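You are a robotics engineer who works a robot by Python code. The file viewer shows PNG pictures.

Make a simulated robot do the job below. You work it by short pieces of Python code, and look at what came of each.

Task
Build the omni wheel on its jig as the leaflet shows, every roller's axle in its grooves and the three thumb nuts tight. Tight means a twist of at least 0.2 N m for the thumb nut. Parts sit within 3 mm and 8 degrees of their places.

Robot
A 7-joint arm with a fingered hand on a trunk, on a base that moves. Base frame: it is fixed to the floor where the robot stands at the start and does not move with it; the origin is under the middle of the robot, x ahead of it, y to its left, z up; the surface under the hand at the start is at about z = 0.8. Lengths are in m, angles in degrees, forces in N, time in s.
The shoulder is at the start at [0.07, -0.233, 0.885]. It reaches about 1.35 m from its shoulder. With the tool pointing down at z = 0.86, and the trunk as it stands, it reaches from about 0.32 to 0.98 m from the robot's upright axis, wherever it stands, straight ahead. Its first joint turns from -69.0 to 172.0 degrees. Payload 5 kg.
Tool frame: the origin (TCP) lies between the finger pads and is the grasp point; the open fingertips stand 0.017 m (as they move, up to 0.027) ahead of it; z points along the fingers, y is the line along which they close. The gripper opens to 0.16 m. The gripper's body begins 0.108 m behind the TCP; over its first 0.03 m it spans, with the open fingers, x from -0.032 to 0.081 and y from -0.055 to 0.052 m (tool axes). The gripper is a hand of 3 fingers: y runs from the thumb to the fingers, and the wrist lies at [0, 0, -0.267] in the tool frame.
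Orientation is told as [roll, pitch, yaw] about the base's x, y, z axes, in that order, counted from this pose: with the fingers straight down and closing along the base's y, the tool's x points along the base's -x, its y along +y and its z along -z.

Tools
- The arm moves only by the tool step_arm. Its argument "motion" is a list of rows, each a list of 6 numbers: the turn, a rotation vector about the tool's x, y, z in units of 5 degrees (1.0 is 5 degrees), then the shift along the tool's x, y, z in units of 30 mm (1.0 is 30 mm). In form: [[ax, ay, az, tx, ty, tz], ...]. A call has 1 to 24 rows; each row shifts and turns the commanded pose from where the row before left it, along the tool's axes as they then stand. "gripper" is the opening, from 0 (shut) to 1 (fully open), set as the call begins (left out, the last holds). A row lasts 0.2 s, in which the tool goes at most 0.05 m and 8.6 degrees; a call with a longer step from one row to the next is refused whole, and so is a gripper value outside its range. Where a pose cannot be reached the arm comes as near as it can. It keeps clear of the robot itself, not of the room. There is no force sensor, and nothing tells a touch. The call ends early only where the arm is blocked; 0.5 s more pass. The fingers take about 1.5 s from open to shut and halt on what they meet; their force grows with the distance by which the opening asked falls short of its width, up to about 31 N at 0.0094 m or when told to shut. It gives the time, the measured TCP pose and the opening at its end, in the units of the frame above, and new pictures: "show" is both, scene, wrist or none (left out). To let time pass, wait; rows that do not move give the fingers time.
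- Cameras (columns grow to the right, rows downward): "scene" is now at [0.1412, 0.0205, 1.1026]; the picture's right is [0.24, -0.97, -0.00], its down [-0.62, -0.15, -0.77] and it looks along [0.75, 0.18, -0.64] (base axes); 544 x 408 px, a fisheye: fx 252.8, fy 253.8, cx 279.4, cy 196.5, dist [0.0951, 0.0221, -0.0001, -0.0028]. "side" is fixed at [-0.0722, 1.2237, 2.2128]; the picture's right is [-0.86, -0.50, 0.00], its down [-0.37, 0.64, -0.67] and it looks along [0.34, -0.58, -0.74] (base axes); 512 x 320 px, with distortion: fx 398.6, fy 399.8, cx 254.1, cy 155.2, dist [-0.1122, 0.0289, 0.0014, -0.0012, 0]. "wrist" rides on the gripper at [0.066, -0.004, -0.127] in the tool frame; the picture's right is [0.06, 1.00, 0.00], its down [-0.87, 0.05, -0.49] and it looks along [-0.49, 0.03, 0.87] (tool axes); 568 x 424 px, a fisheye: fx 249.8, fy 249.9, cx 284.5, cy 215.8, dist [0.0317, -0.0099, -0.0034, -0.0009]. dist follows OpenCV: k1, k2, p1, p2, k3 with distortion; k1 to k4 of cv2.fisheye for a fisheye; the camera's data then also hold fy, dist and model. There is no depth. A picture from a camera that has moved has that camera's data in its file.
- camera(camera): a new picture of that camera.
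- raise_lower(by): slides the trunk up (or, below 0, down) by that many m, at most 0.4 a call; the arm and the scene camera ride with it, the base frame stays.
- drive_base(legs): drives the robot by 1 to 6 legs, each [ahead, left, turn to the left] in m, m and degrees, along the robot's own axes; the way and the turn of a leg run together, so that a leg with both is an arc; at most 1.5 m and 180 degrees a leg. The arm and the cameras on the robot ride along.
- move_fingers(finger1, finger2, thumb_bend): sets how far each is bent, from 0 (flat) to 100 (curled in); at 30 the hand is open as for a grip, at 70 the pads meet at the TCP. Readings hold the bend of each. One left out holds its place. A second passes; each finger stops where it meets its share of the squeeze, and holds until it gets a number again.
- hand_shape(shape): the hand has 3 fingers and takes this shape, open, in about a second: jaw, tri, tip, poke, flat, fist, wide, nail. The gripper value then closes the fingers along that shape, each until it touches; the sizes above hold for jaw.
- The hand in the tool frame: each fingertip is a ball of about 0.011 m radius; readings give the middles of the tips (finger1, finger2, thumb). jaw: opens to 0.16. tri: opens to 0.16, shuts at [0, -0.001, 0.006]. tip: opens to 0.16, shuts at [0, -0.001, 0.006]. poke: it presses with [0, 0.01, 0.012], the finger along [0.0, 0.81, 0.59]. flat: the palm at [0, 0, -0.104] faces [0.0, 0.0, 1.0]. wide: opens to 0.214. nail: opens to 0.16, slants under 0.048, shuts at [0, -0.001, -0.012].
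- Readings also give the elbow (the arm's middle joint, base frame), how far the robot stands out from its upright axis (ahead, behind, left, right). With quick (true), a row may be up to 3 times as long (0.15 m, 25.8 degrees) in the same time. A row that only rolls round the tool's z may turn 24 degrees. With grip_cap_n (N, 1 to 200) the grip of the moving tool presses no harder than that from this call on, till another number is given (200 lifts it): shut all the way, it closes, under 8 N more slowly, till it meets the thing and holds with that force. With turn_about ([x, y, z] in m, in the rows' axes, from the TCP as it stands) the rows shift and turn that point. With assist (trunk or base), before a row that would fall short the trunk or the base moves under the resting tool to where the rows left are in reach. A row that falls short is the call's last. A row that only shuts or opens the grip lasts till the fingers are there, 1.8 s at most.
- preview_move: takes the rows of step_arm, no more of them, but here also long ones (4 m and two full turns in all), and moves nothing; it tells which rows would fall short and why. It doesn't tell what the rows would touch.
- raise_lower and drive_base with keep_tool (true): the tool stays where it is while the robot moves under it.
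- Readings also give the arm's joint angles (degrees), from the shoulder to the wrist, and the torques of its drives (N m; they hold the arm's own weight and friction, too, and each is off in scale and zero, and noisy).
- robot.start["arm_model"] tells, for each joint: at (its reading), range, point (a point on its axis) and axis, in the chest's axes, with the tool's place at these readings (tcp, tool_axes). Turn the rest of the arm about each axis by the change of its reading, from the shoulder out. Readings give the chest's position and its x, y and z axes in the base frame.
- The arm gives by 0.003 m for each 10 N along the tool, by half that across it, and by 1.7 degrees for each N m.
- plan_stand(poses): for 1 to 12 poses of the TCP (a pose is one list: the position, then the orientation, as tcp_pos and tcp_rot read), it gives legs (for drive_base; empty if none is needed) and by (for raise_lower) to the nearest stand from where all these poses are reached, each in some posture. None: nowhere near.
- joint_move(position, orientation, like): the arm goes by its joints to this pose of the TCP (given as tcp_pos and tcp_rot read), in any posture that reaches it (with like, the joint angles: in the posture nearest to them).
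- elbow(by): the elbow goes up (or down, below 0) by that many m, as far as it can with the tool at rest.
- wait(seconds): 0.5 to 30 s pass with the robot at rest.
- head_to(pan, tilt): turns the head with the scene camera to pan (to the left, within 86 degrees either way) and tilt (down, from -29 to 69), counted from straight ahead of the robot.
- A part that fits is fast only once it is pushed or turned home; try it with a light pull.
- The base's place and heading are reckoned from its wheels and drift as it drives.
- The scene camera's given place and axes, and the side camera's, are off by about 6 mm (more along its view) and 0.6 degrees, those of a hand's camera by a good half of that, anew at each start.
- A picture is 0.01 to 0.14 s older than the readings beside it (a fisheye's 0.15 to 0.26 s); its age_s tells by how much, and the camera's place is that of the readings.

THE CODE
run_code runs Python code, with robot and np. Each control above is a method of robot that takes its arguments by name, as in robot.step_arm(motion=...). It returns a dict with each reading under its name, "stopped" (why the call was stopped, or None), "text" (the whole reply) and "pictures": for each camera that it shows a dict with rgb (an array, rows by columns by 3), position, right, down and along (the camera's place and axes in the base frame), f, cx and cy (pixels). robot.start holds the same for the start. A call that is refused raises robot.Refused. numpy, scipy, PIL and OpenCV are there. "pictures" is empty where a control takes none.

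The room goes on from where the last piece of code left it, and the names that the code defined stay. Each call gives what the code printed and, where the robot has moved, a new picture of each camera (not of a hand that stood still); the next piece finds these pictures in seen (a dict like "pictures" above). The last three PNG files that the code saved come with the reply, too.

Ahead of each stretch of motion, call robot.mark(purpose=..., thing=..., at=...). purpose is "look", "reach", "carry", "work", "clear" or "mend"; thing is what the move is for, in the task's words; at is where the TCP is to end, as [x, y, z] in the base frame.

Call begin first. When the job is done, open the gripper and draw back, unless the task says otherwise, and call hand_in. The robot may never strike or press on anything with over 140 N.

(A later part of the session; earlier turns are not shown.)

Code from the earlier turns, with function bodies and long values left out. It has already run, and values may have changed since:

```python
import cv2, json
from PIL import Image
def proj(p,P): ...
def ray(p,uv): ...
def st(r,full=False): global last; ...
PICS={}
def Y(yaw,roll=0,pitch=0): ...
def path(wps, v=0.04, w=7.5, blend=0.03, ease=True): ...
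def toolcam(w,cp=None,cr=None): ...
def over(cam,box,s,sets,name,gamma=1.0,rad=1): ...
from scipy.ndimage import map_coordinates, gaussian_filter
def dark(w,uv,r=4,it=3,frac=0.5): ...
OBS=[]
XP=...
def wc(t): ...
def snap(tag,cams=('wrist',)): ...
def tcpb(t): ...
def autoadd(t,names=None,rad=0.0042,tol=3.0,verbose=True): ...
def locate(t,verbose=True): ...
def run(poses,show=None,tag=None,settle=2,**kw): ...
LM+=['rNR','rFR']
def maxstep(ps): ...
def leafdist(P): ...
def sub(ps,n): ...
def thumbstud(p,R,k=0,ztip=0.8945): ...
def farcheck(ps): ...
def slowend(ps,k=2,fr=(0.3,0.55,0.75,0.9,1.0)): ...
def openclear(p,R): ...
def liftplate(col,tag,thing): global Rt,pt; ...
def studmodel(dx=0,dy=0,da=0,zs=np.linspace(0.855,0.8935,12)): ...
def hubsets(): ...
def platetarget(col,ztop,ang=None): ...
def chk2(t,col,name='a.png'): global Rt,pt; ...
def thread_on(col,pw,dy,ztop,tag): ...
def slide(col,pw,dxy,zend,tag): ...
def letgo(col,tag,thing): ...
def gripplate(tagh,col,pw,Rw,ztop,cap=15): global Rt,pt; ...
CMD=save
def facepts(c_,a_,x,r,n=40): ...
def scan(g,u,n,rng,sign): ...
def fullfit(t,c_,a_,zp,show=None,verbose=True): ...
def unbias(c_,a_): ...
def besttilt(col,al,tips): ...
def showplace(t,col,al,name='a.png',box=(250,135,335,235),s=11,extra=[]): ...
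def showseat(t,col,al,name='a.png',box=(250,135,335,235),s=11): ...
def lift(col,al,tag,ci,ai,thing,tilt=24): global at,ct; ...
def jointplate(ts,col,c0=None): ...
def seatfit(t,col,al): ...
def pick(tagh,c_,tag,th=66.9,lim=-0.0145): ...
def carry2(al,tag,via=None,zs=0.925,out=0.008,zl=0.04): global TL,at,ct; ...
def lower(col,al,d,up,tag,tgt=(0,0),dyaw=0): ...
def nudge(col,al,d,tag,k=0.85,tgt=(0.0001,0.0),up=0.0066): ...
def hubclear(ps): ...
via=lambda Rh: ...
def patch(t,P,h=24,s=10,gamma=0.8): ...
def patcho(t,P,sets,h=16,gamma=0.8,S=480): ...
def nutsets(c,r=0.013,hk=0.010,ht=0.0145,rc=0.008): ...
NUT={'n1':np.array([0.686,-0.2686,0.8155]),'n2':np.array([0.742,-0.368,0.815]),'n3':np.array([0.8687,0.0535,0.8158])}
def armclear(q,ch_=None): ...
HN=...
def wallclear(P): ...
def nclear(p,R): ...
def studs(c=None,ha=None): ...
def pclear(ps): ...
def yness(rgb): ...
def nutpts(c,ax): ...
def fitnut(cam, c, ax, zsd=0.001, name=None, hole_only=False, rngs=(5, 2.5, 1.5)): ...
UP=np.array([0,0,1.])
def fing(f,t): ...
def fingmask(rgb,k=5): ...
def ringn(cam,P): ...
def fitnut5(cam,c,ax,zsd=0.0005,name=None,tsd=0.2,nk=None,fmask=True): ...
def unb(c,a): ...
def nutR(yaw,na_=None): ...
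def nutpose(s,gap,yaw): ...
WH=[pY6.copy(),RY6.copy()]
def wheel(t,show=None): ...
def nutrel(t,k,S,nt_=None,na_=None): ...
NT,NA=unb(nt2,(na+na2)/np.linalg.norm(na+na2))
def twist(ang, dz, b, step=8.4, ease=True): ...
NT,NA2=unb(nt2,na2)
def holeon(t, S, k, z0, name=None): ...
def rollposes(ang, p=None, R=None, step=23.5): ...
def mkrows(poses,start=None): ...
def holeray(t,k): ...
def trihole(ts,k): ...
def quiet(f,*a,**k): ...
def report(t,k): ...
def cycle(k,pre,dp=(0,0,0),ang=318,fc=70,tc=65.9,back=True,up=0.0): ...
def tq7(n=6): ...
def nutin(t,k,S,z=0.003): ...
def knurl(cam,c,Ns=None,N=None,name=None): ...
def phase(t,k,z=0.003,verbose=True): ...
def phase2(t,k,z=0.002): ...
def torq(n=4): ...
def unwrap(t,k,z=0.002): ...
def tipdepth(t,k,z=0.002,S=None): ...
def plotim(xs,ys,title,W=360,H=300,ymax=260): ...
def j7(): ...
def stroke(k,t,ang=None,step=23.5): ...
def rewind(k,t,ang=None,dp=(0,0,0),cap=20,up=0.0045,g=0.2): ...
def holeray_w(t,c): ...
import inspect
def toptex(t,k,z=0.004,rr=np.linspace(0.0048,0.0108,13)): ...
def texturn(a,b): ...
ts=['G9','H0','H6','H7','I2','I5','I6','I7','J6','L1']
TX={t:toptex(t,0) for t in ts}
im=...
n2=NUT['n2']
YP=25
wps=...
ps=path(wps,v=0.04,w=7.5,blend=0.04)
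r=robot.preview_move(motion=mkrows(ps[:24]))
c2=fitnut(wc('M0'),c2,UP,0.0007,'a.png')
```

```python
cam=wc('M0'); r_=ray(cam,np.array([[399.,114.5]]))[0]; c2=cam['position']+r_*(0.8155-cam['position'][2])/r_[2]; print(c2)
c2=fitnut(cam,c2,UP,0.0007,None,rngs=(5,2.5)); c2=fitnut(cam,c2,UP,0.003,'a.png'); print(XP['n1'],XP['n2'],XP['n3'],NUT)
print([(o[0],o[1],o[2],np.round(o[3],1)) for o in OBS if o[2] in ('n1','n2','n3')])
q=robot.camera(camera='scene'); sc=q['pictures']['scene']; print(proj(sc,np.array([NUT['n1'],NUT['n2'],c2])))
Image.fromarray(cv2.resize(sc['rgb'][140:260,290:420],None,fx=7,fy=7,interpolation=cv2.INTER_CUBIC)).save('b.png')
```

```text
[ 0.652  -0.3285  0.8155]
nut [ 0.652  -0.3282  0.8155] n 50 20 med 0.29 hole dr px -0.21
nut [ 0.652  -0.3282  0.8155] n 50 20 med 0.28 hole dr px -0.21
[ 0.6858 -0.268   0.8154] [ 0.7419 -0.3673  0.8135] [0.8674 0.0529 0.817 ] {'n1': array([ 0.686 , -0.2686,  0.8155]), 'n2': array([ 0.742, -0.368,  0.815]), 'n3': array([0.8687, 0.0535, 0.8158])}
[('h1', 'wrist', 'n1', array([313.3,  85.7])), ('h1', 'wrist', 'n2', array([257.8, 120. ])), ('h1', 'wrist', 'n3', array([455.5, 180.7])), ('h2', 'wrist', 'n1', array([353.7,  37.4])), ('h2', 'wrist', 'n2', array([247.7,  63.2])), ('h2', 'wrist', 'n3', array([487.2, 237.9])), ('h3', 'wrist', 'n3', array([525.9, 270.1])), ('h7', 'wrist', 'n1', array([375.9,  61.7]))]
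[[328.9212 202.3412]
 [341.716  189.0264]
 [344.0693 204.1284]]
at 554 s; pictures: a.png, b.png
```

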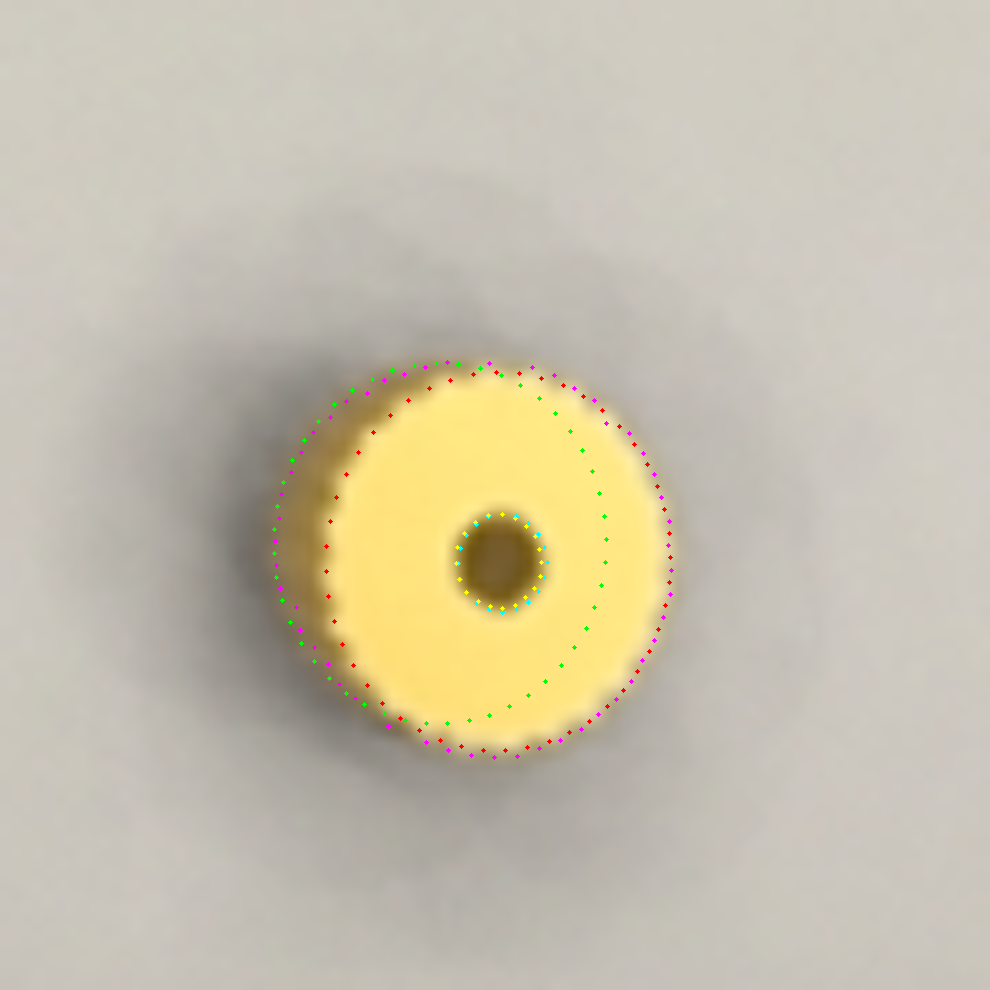

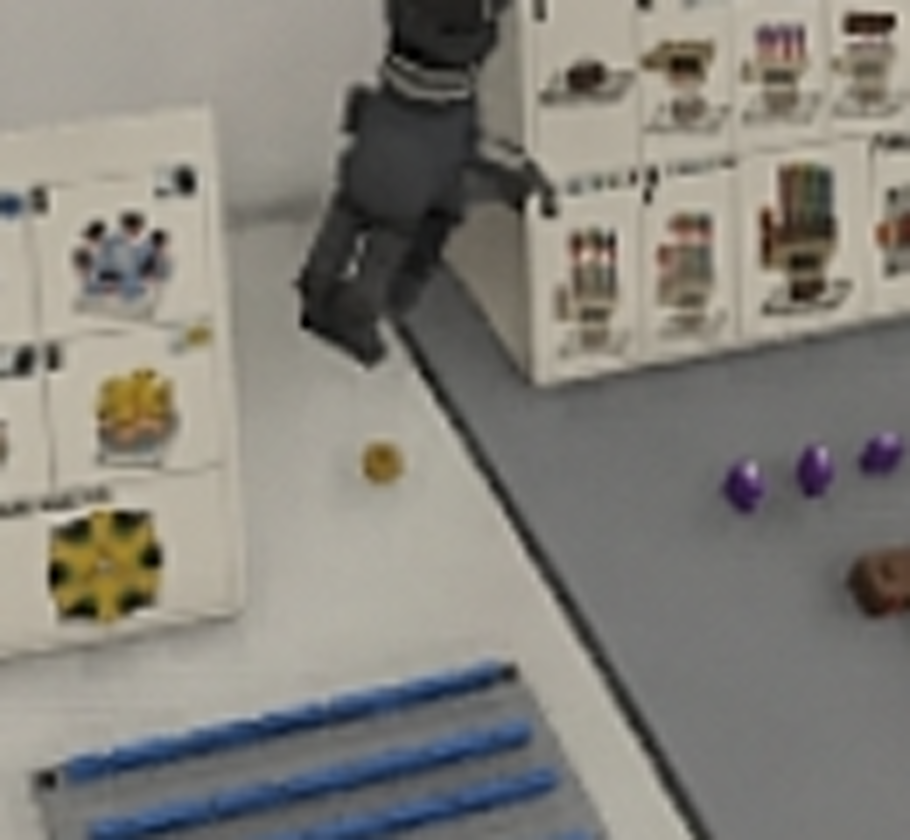

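```python
ims=[]
for t in ['h1','h2','h7']:
    cam=wc(t); ims.append(over(cam,(150,0,450,220),2,[NUT['n1'],NUT['n2'],c2,NUT['n3']],None,1.0,rad=2))
ks=[k for k in PICS if abs(PICS[k]['r']['tcp_pos'][1]+0.27)<0.04 and PICS[k]['r']['tcp_pos'][0]>0.64] ; print(ks)
ims.append(cv2.resize(over(wc(ks[0]),(0,0,568,424),2,[NUT['n1'],NUT['n2'],c2],None,1.0,rad=3),(600,440)))
Image.fromarray(np.vstack([np.hstack(ims[:2]),np.hstack(ims[2:])])).save('a.png')
```

```text
['h2', 'h3', 'h4', 'h5', 'h6', 'E1', 'E2', 'E3']
at 554 s; pictures: a.png
```

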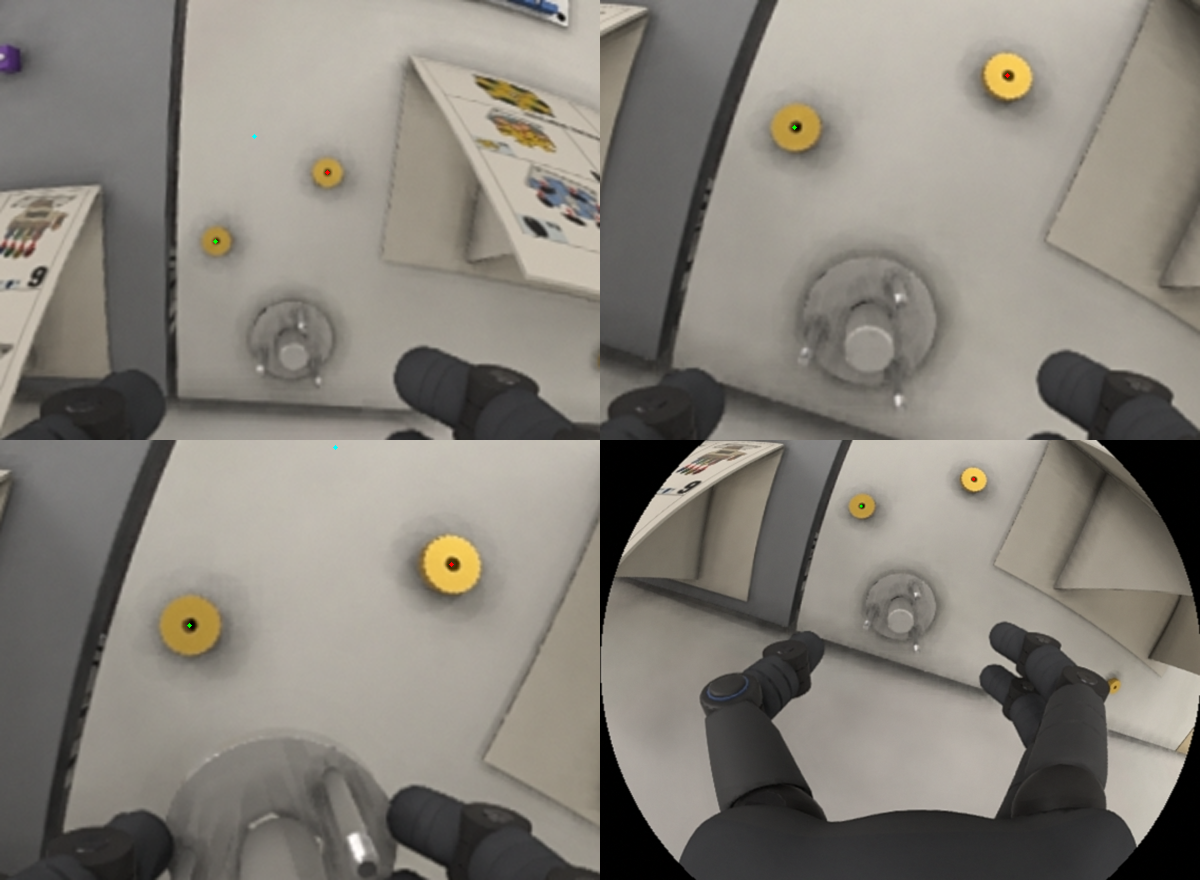

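```python
ks=list(PICS.keys()); print(ks[:50])
sel=[k for k in ks if PICS[k]['r']['tcp_pos'][1]<-0.2 and PICS[k]['r']['tcp_pos'][0]>0.6]; print([(k,PICS[k]['r']['time_s']) for k in sel])
sel=sel[6:][:12] if len(sel)<=18 else [sel[int(i)] for i in np.linspace(6,len(sel)-1,12)]
ims=[]
for t in sel:
    im=cv2.resize(over(wc(t),(0,0,568,424),1,[NUT['n1'],NUT['n2'],c2],None,1.0,rad=2),(426,318)); cv2.putText(im,t,(5,20),0,0.7,(255,255,255),2); ims.append(im)
while len(ims)<12: ims.append(np.zeros_like(ims[0]))
Image.fromarray(np.vstack([np.hstack(ims[i:i+3]) for i in range(0,12,3)])).save('a.png')
```

```text
['s1', 'h1', 'h2', 's0', 'h3', 'h4', 'h5', 'h6', 'h7', 'h8', 'h9', 'm1', 'm2', 'm3', 'm4', 'm5', 'm6', 'm7', 'm8', 'm9', 'm10', 'p1', 'p2', 'p3', 'p4', 'b0', 'b1', 'b2', 'b3', 'b4', 'b5', 'b6', 'b7', 'b8', 'b9', 'r0', 'r1', 'r2', 'r3', 'r4', 'r5', 'r6', 'r7', 'r8', 'r9', 'r10', 'r11', 'r12', 'r13', 'q1']
[('h1', 15.9), ('h2', 18.3), ('h3', 19.7), ('h4', 20.9), ('h5', 21.6), ('h6', 22.9), ('h7', 24.4), ('E1', 384.9), ('E2', 387.4), ('E3', 390.4), ('M0', 554.2)]
at 554 s; pictures: a.png
```

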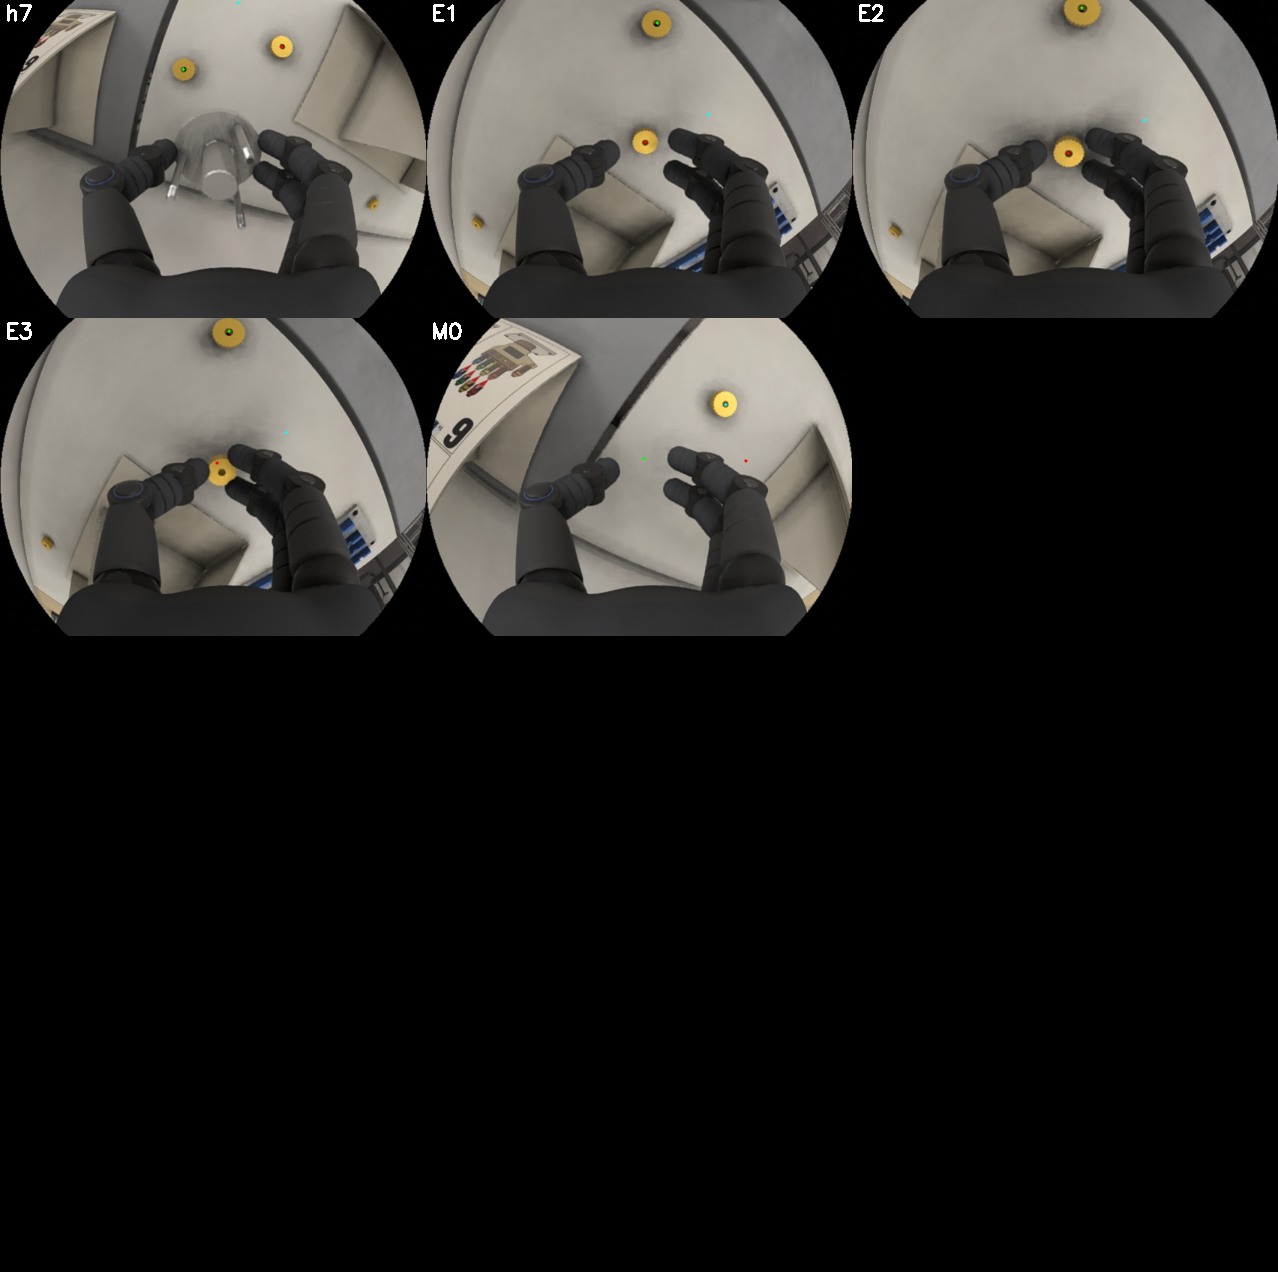

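```python
for t in ['E1','E2','E3','E4','E5','E6','E7','E8','E9','E10','E11','E12','E13','F1a','F1b','F1c','F2a','F2b','F2c','F3a','F3b','F3c','G0','G1','G2','G3','G4','G5']:
    r=PICS[t]['r']; p,R=tcpb(t); print(t,r['time_s'],np.round(p,4),r['tcp_rot'],r['bend'],r['shape'],[x[1:] for x in r['fingertips']],r['joint angles'][6])
```

```text
E1 384.9 [ 0.6896 -0.2681  0.8528] [0.3, 0.3, 120.1] [60.0, 60.0, 60.0] jaw [[0.0296, 0.0063], [0.0306, 0.0075], [-0.0309, 0.0038]] -87.1
E2 387.4 [ 0.6843 -0.2667  0.8192] [-0.2, -0.1, 120.2] [64.0, 64.0, 61.0] fingers [[0.0238, 0.0054], [0.0235, 0.0056], [-0.0299, 0.0055]] -87.1
E3 390.4 [ 0.6845 -0.2664  0.8361] [-0.2, -0.1, 120.2] [65.0, 66.0, 66.0] fingers [[0.0179, 0.0088], [0.017, 0.0082], [-0.0188, 0.0047]] -86.9
E4 395.5 [0.5268 0.1224 0.9182] [5.4, 1.9, -119.6] [66.0, 66.0, 67.0] fingers [[0.0165, 0.0078], [0.017, 0.0082], [-0.0191, 0.0051]] -153.3
E5 397.1 [0.5252 0.1236 0.9146] [5.4, 1.9, -119.6] [66.0, 66.0, 67.0] fingers [[0.0165, 0.0078], [0.017, 0.0082], [-0.0183, 0.0048]] -153.2
E6 402.0 [0.5323 0.1203 0.9119] [5.1, 2.2, 70.3] [66.0, 66.0, 66.0] fingers [[0.0165, 0.0078], [0.017, 0.0082], [-0.018, 0.0046]] 8.4
E7 406.8 [0.5264 0.1204 0.9112] [5.6, 1.8, -79.8] [66.0, 65.0, 66.0] fingers [[0.0165, 0.0078], [0.019, 0.0078], [-0.0179, 0.0034]] 160.4
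E8 407.9 [0.5254 0.1197 0.9109] [5.7, 1.8, -79.9] [62.0, 62.0, 61.0] fingers [[0.0263, 0.0071], [0.0262, 0.0061], [-0.0303, 0.0047]] 160.4
E9 412.2 [0.5285 0.1216 0.905 ] [-0.1, -0.3, -117.9] [62.0, 62.0, 61.0] fingers [[0.0263, 0.0071], [0.0262, 0.0061], [-0.0303, 0.0047]] -157.0
E10 414.0 [0.529  0.1203 0.9042] [-0.1, -0.3, -118.0] [67.0, 67.0, 64.0] fingers [[0.0153, 0.008], [0.015, 0.0072], [-0.023, 0.0048]] -157.1
E11 417.9 [0.5301 0.1207 0.9043] [-0.1, 0.2, -76.0] [69.0, 68.0, 66.0] fingers [[0.0122, 0.0067], [0.0132, 0.0068], [-0.0222, 0.0066]] 156.0
E12 419.2 [0.5288 0.1212 0.9037] [-0.2, 0.1, -75.7] [64.0, 63.0, 61.0] fingers [[0.0217, 0.0071], [0.0232, 0.0072], [-0.0303, 0.0053]] 155.7
E13 423.2 [0.5289 0.1203 0.9035] [0.0, -0.2, -118.0] [63.0, 63.0, 61.0] fingers [[0.0246, 0.0066], [0.024, 0.0071], [-0.0302, 0.0043]] -157.5
F1a 428.3 [0.5315 0.1206 0.9028] [-0.2, 0.1, -76.0] [69.0, 69.0, 65.0] fingers [[0.0131, 0.0069], [0.0127, 0.0072], [-0.0211, 0.0051]] 156.4
F1b 429.6 [0.53   0.1209 0.9032] [-0.4, 0.1, -75.8] [64.0, 64.0, 61.0] fingers [[0.0234, 0.0059], [0.0235, 0.006], [-0.0302, 0.0045]] 156.2
F1c 433.5 [0.529  0.121  0.9034] [-0.1, -0.2, -117.9] [63.0, 63.0, 61.0] fingers [[0.0246, 0.0057], [0.0245, 0.0066], [-0.0302, 0.0045]] -156.3
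F2a 439.0 [0.53   0.1211 0.9028] [-0.4, 0.2, -76.0] [70.0, 69.0, 65.0] fingers [[0.0118, 0.0064], [0.013, 0.0072], [-0.023, 0.0058]] 155.8
F2b 440.3 [0.5298 0.121  0.903 ] [-0.4, 0.2, -76.0] [64.0, 64.0, 61.0] fingers [[0.0225, 0.006], [0.0218, 0.0058], [-0.0301, 0.0055]] 155.8
F2c 444.3 [0.5292 0.121  0.9033] [0.0, -0.1, -118.1] [63.0, 63.0, 61.0] fingers [[0.0256, 0.0051], [0.0249, 0.0061], [-0.0301, 0.0055]] -157.1
F3a 449.5 [0.5312 0.1211 0.9033] [-0.1, 0.3, -76.1] [69.0, 69.0, 64.0] fingers [[0.0135, 0.007], [0.0132, 0.0061], [-0.0229, 0.0041]] 156.2
F3b 450.8 [0.5298 0.1208 0.9021] [-0.3, 0.2, -75.9] [64.0, 64.0, 61.0] fingers [[0.0219, 0.0056], [0.0223, 0.0061], [-0.0304, 0.0049]] 156.0
F3c 454.8 [0.5294 0.1206 0.9025] [-0.1, 0.0, -117.8] [63.0, 63.0, 60.0] fingers [[0.0243, 0.0056], [0.0238, 0.0065], [-0.0321, 0.0043]] -157.7
G0 456.6 [0.5284 0.12   0.9023] [-0.3, -0.1, -117.8] [70.0, 74.0, 68.0] fingers [[0.0107, 0.0055], [-0.0005, 0.0019], [-0.0182, 0.0056]] -157.6
G1 458.3 [0.5286 0.1204 0.9016] [-0.1, -0.5, -168.1] [72.0, 72.0, 65.0] fingers [[0.0061, 0.0044], [0.006, 0.0031], [-0.0218, 0.0052]] -109.5
G2 459.5 [0.5286 0.1198 0.9017] [0.1, -0.5, -168.0] [63.0, 63.0, 61.0] fingers [[0.0255, 0.0055], [0.0255, 0.0061], [-0.03, 0.0053]] -109.6
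G3 460.5 [0.5283 0.1217 0.9013] [0.0, 0.2, -168.0] [63.0, 64.0, 61.0] fingers [[0.0255, 0.0055], [0.0243, 0.0061], [-0.03, 0.0053]] -109.4
G4 461.8 [0.5295 0.1219 0.9043] [-0.3, 0.1, -168.1] [71.0, 69.0, 68.0] fingers [[0.0078, 0.0064], [0.0101, 0.008], [-0.0191, 0.0068]] -109.6
G5 463.7 [0.5283 0.122  0.9024] [-0.3, -0.1, 132.2] [71.0, 71.0, 68.0] fingers [[0.0064, 0.0061], [0.0079, 0.0072], [-0.0204, 0.0069]] -50.8
at 554 s; pictures: none, as the robot has not moved
```

```python
NUT['n2']=c2.copy(); p_,R_=tcpb('M0'); off=p_-CMD[0]; print(off)
robot.mark(purpose='reach',thing='thumb nut 2',at=[float(c2[0]),float(c2[1]),0.820])
YP=40
tgt=np.r_[c2[:2],0.838]-off*[1,1,0.5]
ps=path([(np.r_[tgt[:2]+[0.006,-0.003],0.856],Y(YP-1)),(tgt,Y(YP))],v=0.028,w=6,blend=0.014); print(len(ps),maxstep(ps),pclear(ps))
run(ps,tag='M1')
c2=fitnut(wc('M1'),c2,UP,0.0007,None,rngs=(5,2.5)); c2=fitnut(wc('M1'),c2,UP,0.0007,'a.png'); p_,R_=tcpb('M1'); print(p_,R_.T@(c2-p_))
```

```text
[-0.0002 -0.002   0.0025]
6 [ 3.4 22.6] [106, 94, 79, 67, 61, 60]
t 555.9 pos [0.6515, -0.3282, 0.8374] rot [-0.5, 0.1, 39.9] w 0.0392 stopped None q [90.8, 57.9, -119.4, 85.9, -61.3, 1.6, -11.6]
   err mm [-0.7 -2.   0.6] deg [-0.45 -0.24 -0.1 ]
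M1 tcp est [ 0.6516 -0.3281  0.8378] minus cmd mm [-0.6 -1.9  1.1] deg [-0.41 -0.26 -0.12]
nut [ 0.653  -0.3269  0.8117] n 50 20 med 0.12 hole dr px -0.03
nut [ 0.653  -0.3269  0.8116] n 50 20 med 0.12 hole dr px -0.02
[ 0.6516 -0.3281  0.8378] [-0.0019  0.0003  0.0263]
at 556 s; pictures: scene, wrist, side, a.png
```

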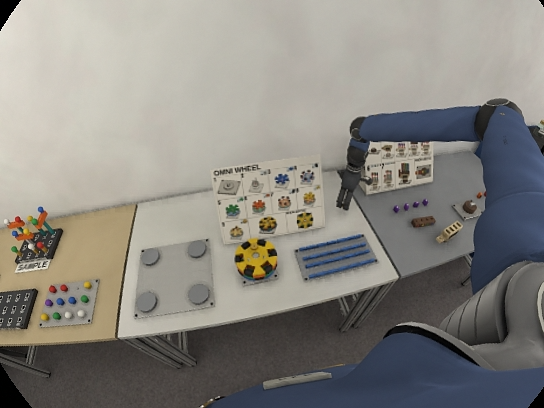

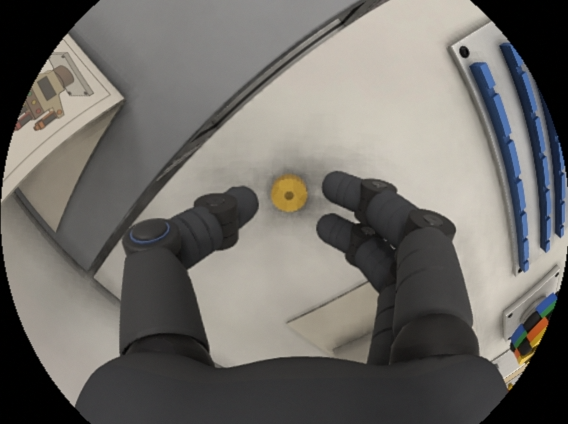

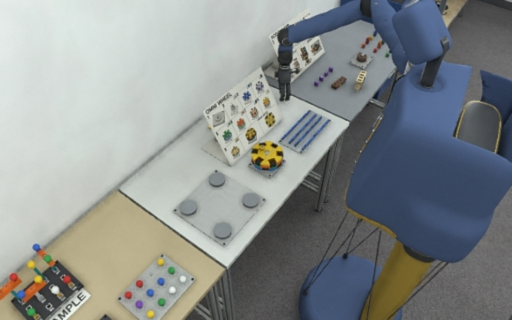

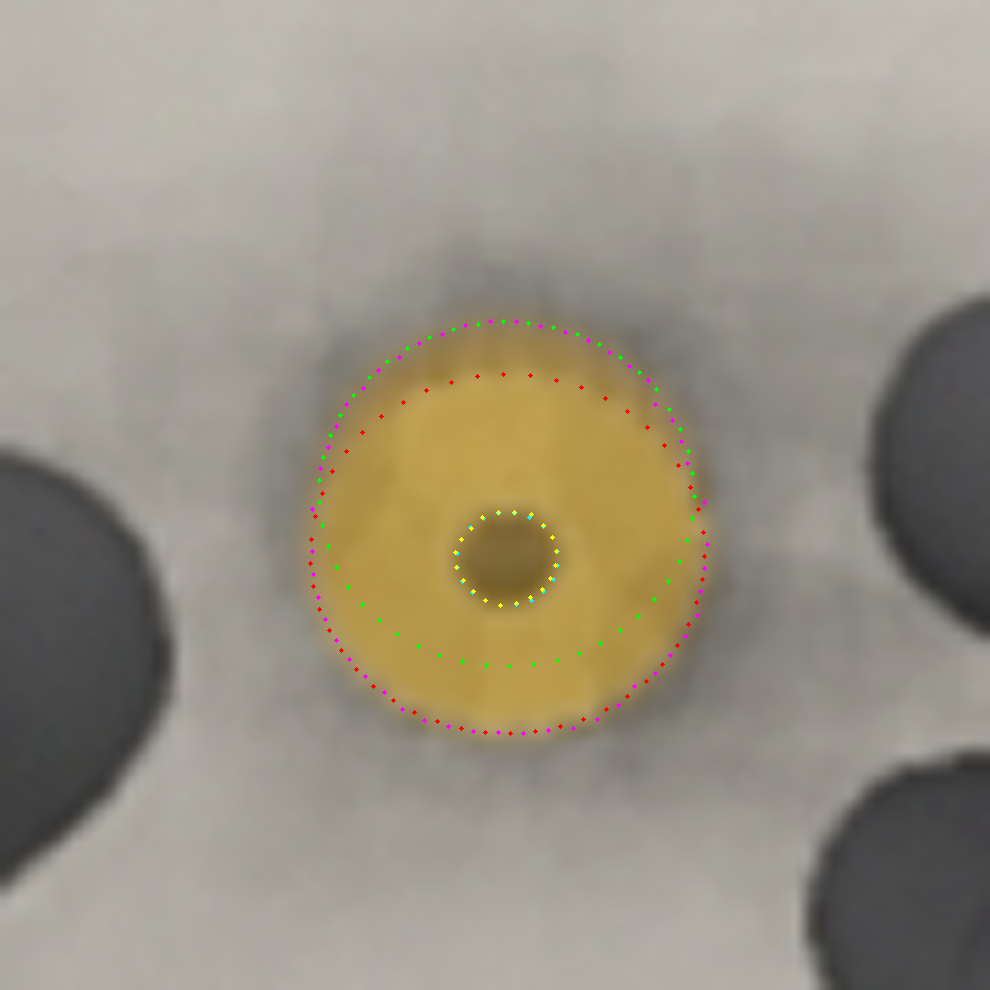

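```python
autoadd('M1',tol=5); locate('M1')
A=np.zeros((3,3)); b=np.zeros(3)
for t,u in (('M0',(399,114.5)),('M1',(289,195))):
    cam=wc(t); v=ray(cam,dark(PICS[t]['wrist'],np.array(u,float),6,it=5)[None])[0]; v/=np.linalg.norm(v); M=np.eye(3)-np.outer(v,v); A+=M; b+=M@cam['position']
print(np.linalg.solve(A,b))
c2=cam['position']+v*(0.8155-cam['position'][2])/v[2]; p_,R_=tcpb('M1'); print(c2,p_,R_.T@(c2-p_),XP['rFR'],XP['rFL'])
for t in ['E1','E2']:
    cc=quiet(fitnut,wc(t),NUT['n1'],UP,0.0007,None,rngs=(5,2.5)); cc=fitnut(wc(t),cc,UP,0.0007,None); pp,RR=tcpb(t); print(t,RR.T@(cc-pp))
```

```text
M1 [('jFR', array([-0.3,  0.1])), ('rFR', array([-0.8,  0.4]))]
M1 tcp [ 0.6509 -0.3281  0.8381] [-0.49  0.09 39.85] minus cmd [-1.3 -1.9  1.4] px 0.03
[ 0.6518 -0.3275  0.8134]
[ 0.6511 -0.328   0.8155] [ 0.6509 -0.3281  0.8381] [-0.0003  0.0001  0.0226] [ 0.4798 -0.3158  0.807 ] [ 0.5124 -0.036   0.807 ]
nut [ 0.6857 -0.2673  0.8145] n 50 20 med 0.29 hole dr px -0.23
E1 [-0.0028  0.0028  0.0384]
nut [ 0.6859 -0.2687  0.8169] n 25 20 med 0.32 hole dr px -0.28
E2 [ 0.0025 -0.0005  0.0023]
at 556 s; pictures: none, as the robot has not moved
```

```python
robot.mark(purpose='reach',thing='thumb nut 2',at=[0.6513,-0.3278,0.8198])
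d=np.array([0.0004,0.0003,-0.0182])
run(path([(CMD[0]+d,CMD[1])],v=0.008)+[(CMD[0]+d,CMD[1])],gripper=0.2,grip_cap_n=10)
fing(69.8,66.0)
snap('M2'); print(PICS['M2']['r']['tcp_pos'])
im=PICS['M2']['wrist']['rgb']; Image.fromarray(cv2.resize(im[130:290,200:380],None,fx=5,fy=5,interpolation=cv2.INTER_CUBIC)).save('a.png')
tc=toolcam(PICS['M2']['wrist']); c_,a_=fitnut5(tc,[0,0.001,0.005],[0,0,-1.],0.003,None); c_,a_=fitnut5(tc,c_,a_,0.003,'b.png')
```

```text
t 557.1 pos [0.6531, -0.3271, 0.8201] rot [-0.4, 0.0, 40.1] w 0.0313 stopped None q [89.2, 57.3, -119.3, 84.6, -60.0, 1.6, -12.2]
   err mm [ 0.5 -1.2  1.5] deg [-0.31 -0.26  0.1 ]
t 558.4 pos [0.6531, -0.3271, 0.8202] rot [-0.4, 0.0, 40.2] w 0.025 stopped None q [89.2, 57.3, -119.3, 84.6, -60.0, 1.6, -12.2]
    [[0.0153, 0.0154, 0.0072], [-0.0153, 0.0164, 0.0065], [0.0003, -0.0223, 0.0051]] [67.0, 67.0, 66.0]
M2 tcp est [ 0.653  -0.3281  0.8203] minus cmd mm [ 0.4 -2.1  1.7] deg [-0.23 -0.24  0.18]
[0.6531, -0.3271, 0.8202]
nut5 [-1.24  2.4   7.27] tilt deg [ 0.6 -1. ] n 25 18 24 med 0.08
nut5 [-1.27  2.4   7.34] tilt deg [ 0.6 -1. ] n 25 18 24 med 0.08
at 558 s; pictures: scene, wrist, side, a.png, b.png
```

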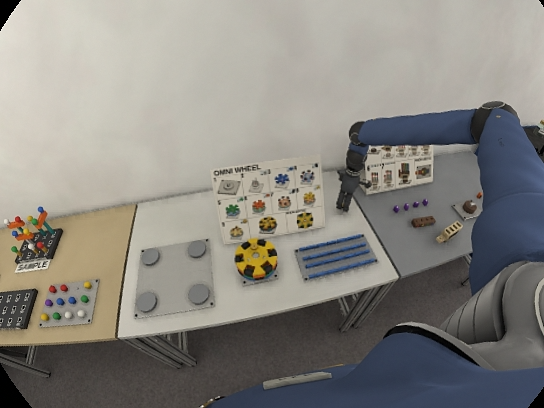

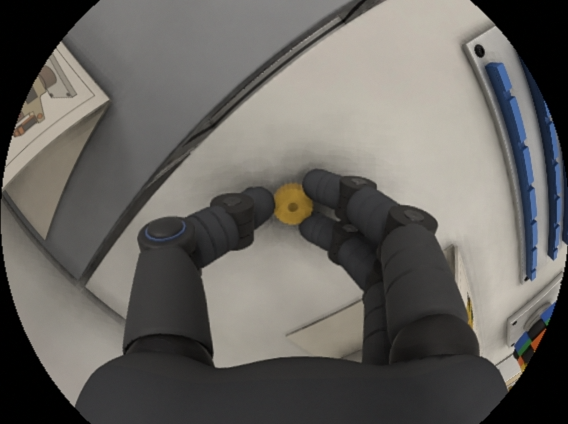

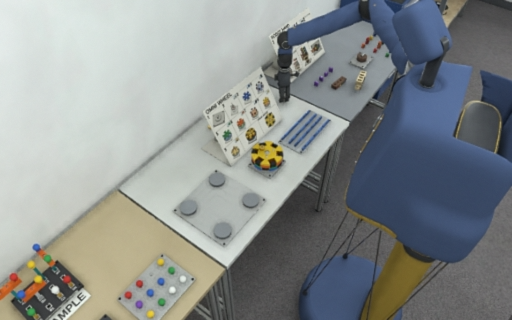

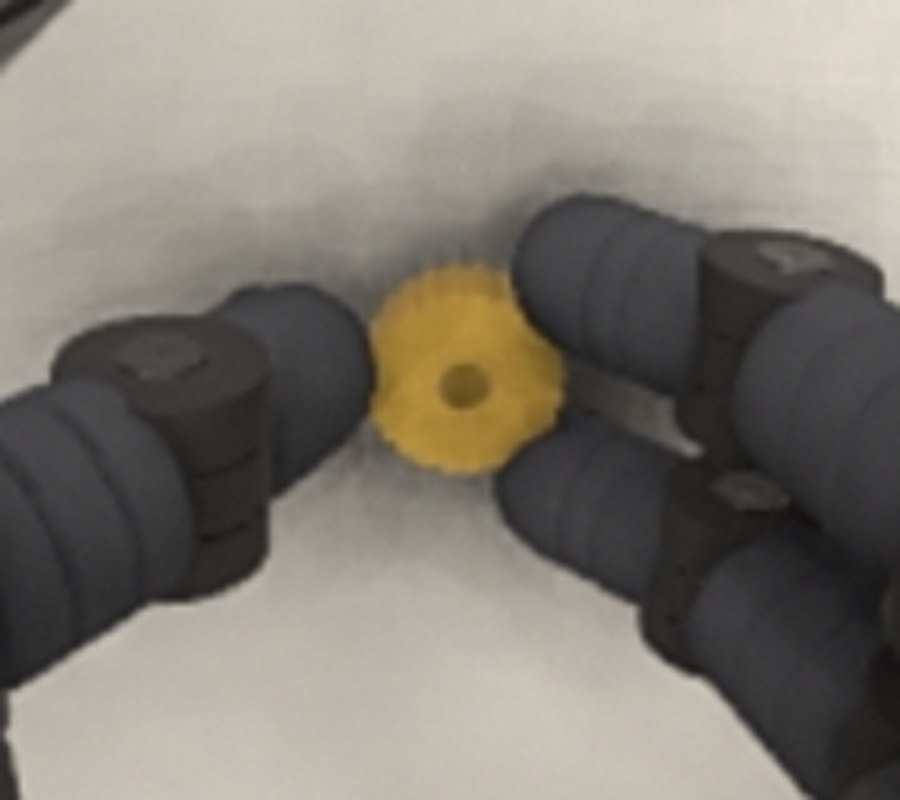

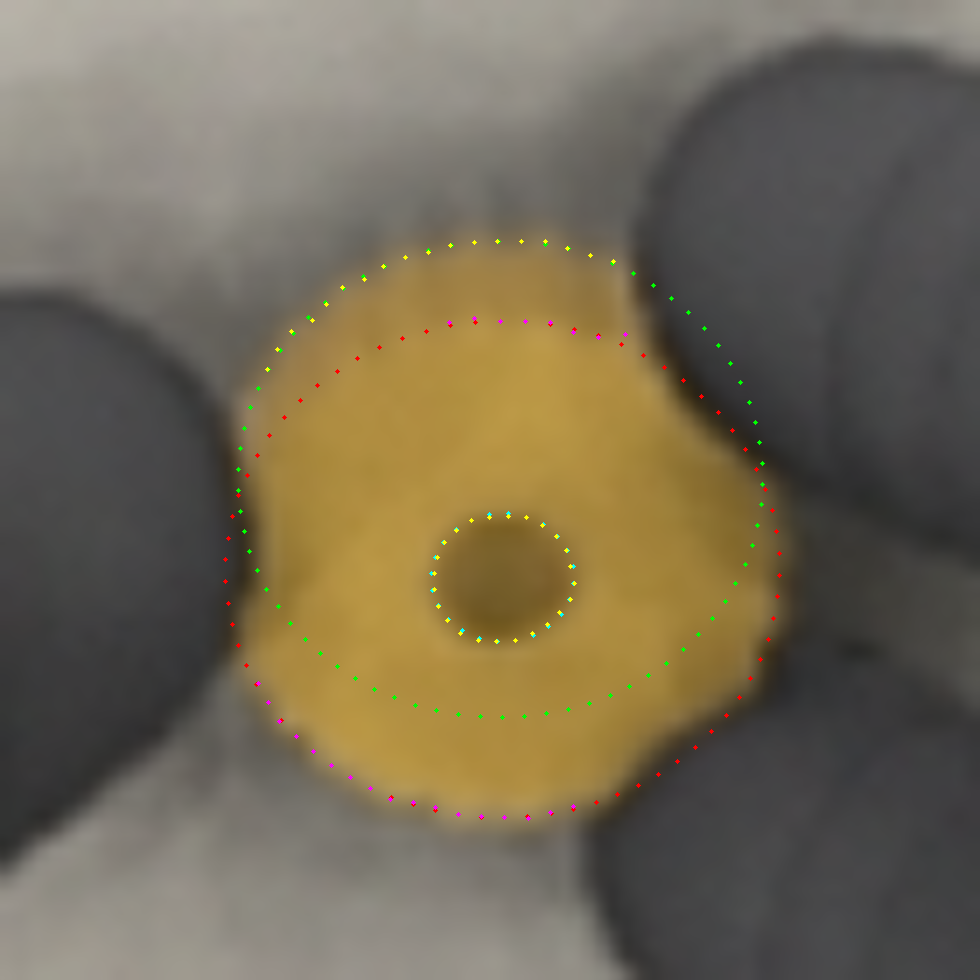

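```python
robot.mark(purpose='carry',thing='thumb nut 2',at=[0.492,0.155,0.907])
run(path([(CMD[0]+[0,0,0.02],CMD[1])],v=0.008),tag='M3',settle=1); print(last['fingertips'],last['bend'])
tc=toolcam(PICS['M3']['wrist']); c_,a_=fitnut5(tc,c_,a_,0.003,None); c_,a_=fitnut5(tc,c_,a_,0.003,'b.png'); print(unb(c_,a_))
```

```text
t 559.7 pos [0.6511, -0.329, 0.8406] rot [-0.4, 0.0, 40.2] w 0.0228 stopped None q [90.7, 57.9, -119.4, 85.6, -61.3, 1.8, -12.0]
   err mm [-1.5 -3.1  2. ] deg [-0.31 -0.26  0.2 ]
M3 tcp est [ 0.6517 -0.3284  0.8403] minus cmd mm [-0.9 -2.4  1.8] deg [-0.24 -0.22  0.21]
[[0.0145, 0.0138, 0.006], [-0.0153, 0.0127, 0.0069], [-0.0001, -0.0209, 0.0045]] [68.0, 68.0, 66.0]
nut5 [-2.18  0.22  8.87] tilt deg [ 1.  -1.8] n 21 17 24 med 0.07
nut5 [-2.13  0.22  8.78] tilt deg [ 1.1 -1.7] n 21 16 24 med 0.06
(array([-0.0012,  0.0001,  0.0069]), array([ 0.0039, -0.0229, -0.9997]))
at 560 s; pictures: scene, wrist, side, b.png
```

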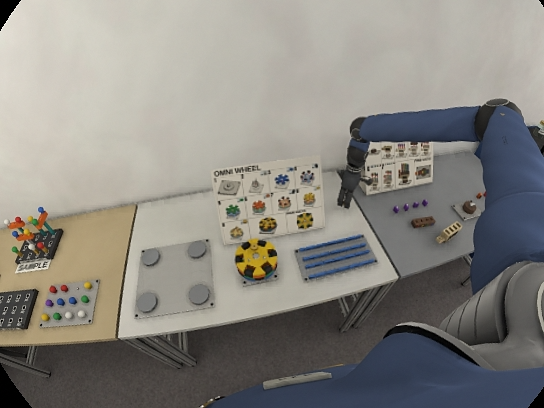

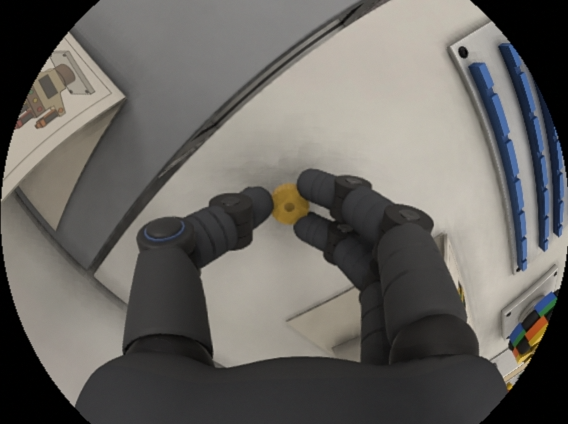

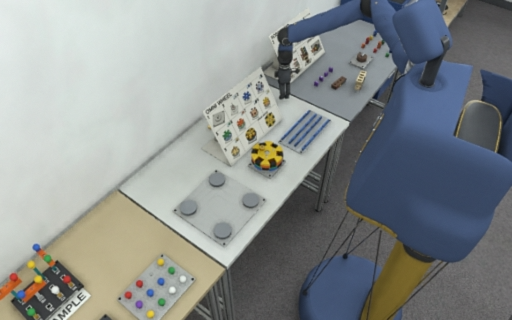

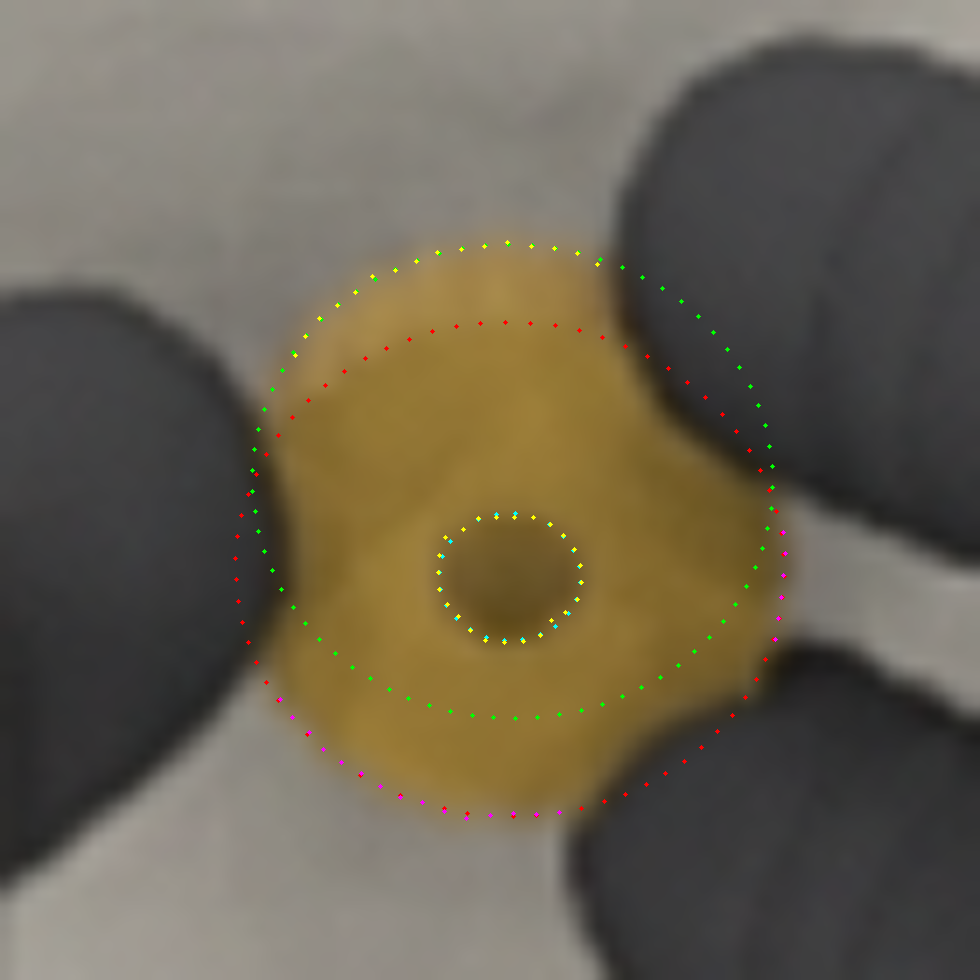

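```python
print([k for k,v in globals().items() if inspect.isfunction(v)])
print(HN.shape); print(np.round(HN[:40],4))
```

```text
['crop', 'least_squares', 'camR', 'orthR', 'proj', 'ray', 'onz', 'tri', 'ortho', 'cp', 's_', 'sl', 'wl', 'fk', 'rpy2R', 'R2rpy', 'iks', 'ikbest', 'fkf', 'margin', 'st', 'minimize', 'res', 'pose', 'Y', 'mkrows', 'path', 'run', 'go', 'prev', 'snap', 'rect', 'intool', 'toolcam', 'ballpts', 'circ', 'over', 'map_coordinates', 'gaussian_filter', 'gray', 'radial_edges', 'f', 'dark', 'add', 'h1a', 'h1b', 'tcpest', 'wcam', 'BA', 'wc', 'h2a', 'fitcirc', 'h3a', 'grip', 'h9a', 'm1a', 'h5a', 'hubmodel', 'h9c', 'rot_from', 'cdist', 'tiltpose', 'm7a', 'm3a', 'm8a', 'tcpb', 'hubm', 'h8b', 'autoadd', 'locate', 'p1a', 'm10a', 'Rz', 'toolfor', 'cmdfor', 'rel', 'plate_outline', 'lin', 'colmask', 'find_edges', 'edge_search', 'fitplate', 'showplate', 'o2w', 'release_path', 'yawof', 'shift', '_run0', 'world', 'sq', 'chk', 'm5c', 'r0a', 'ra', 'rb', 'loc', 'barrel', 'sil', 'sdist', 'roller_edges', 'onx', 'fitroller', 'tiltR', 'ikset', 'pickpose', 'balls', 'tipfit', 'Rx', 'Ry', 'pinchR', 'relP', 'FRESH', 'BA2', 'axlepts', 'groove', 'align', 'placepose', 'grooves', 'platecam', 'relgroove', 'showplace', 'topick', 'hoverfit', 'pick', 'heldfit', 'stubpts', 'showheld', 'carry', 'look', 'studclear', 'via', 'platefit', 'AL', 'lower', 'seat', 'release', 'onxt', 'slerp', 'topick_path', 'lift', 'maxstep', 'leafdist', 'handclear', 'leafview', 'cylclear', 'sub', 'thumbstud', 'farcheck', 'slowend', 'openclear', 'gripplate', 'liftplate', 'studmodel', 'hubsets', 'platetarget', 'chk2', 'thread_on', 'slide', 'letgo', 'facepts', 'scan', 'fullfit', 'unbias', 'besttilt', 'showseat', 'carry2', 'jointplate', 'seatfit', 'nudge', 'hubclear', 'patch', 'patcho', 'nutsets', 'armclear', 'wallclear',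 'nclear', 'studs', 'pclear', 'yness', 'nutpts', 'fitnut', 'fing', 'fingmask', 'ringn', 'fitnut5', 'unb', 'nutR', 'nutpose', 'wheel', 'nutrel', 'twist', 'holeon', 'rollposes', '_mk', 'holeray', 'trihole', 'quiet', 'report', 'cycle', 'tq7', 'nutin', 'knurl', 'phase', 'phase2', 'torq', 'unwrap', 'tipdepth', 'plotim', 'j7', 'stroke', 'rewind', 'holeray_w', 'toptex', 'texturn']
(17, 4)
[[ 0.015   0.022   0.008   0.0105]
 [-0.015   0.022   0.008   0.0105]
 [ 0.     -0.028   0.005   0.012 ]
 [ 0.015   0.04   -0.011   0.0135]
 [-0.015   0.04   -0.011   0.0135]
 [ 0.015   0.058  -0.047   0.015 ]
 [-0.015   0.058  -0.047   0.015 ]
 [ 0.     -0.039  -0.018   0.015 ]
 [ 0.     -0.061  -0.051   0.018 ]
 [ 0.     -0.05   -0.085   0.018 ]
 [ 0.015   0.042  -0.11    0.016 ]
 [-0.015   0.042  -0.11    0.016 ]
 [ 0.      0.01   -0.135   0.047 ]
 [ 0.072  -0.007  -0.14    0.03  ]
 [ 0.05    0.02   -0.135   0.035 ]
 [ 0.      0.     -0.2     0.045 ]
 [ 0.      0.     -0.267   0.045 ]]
at 560 s; pictures: none, as the robot has not moved
```

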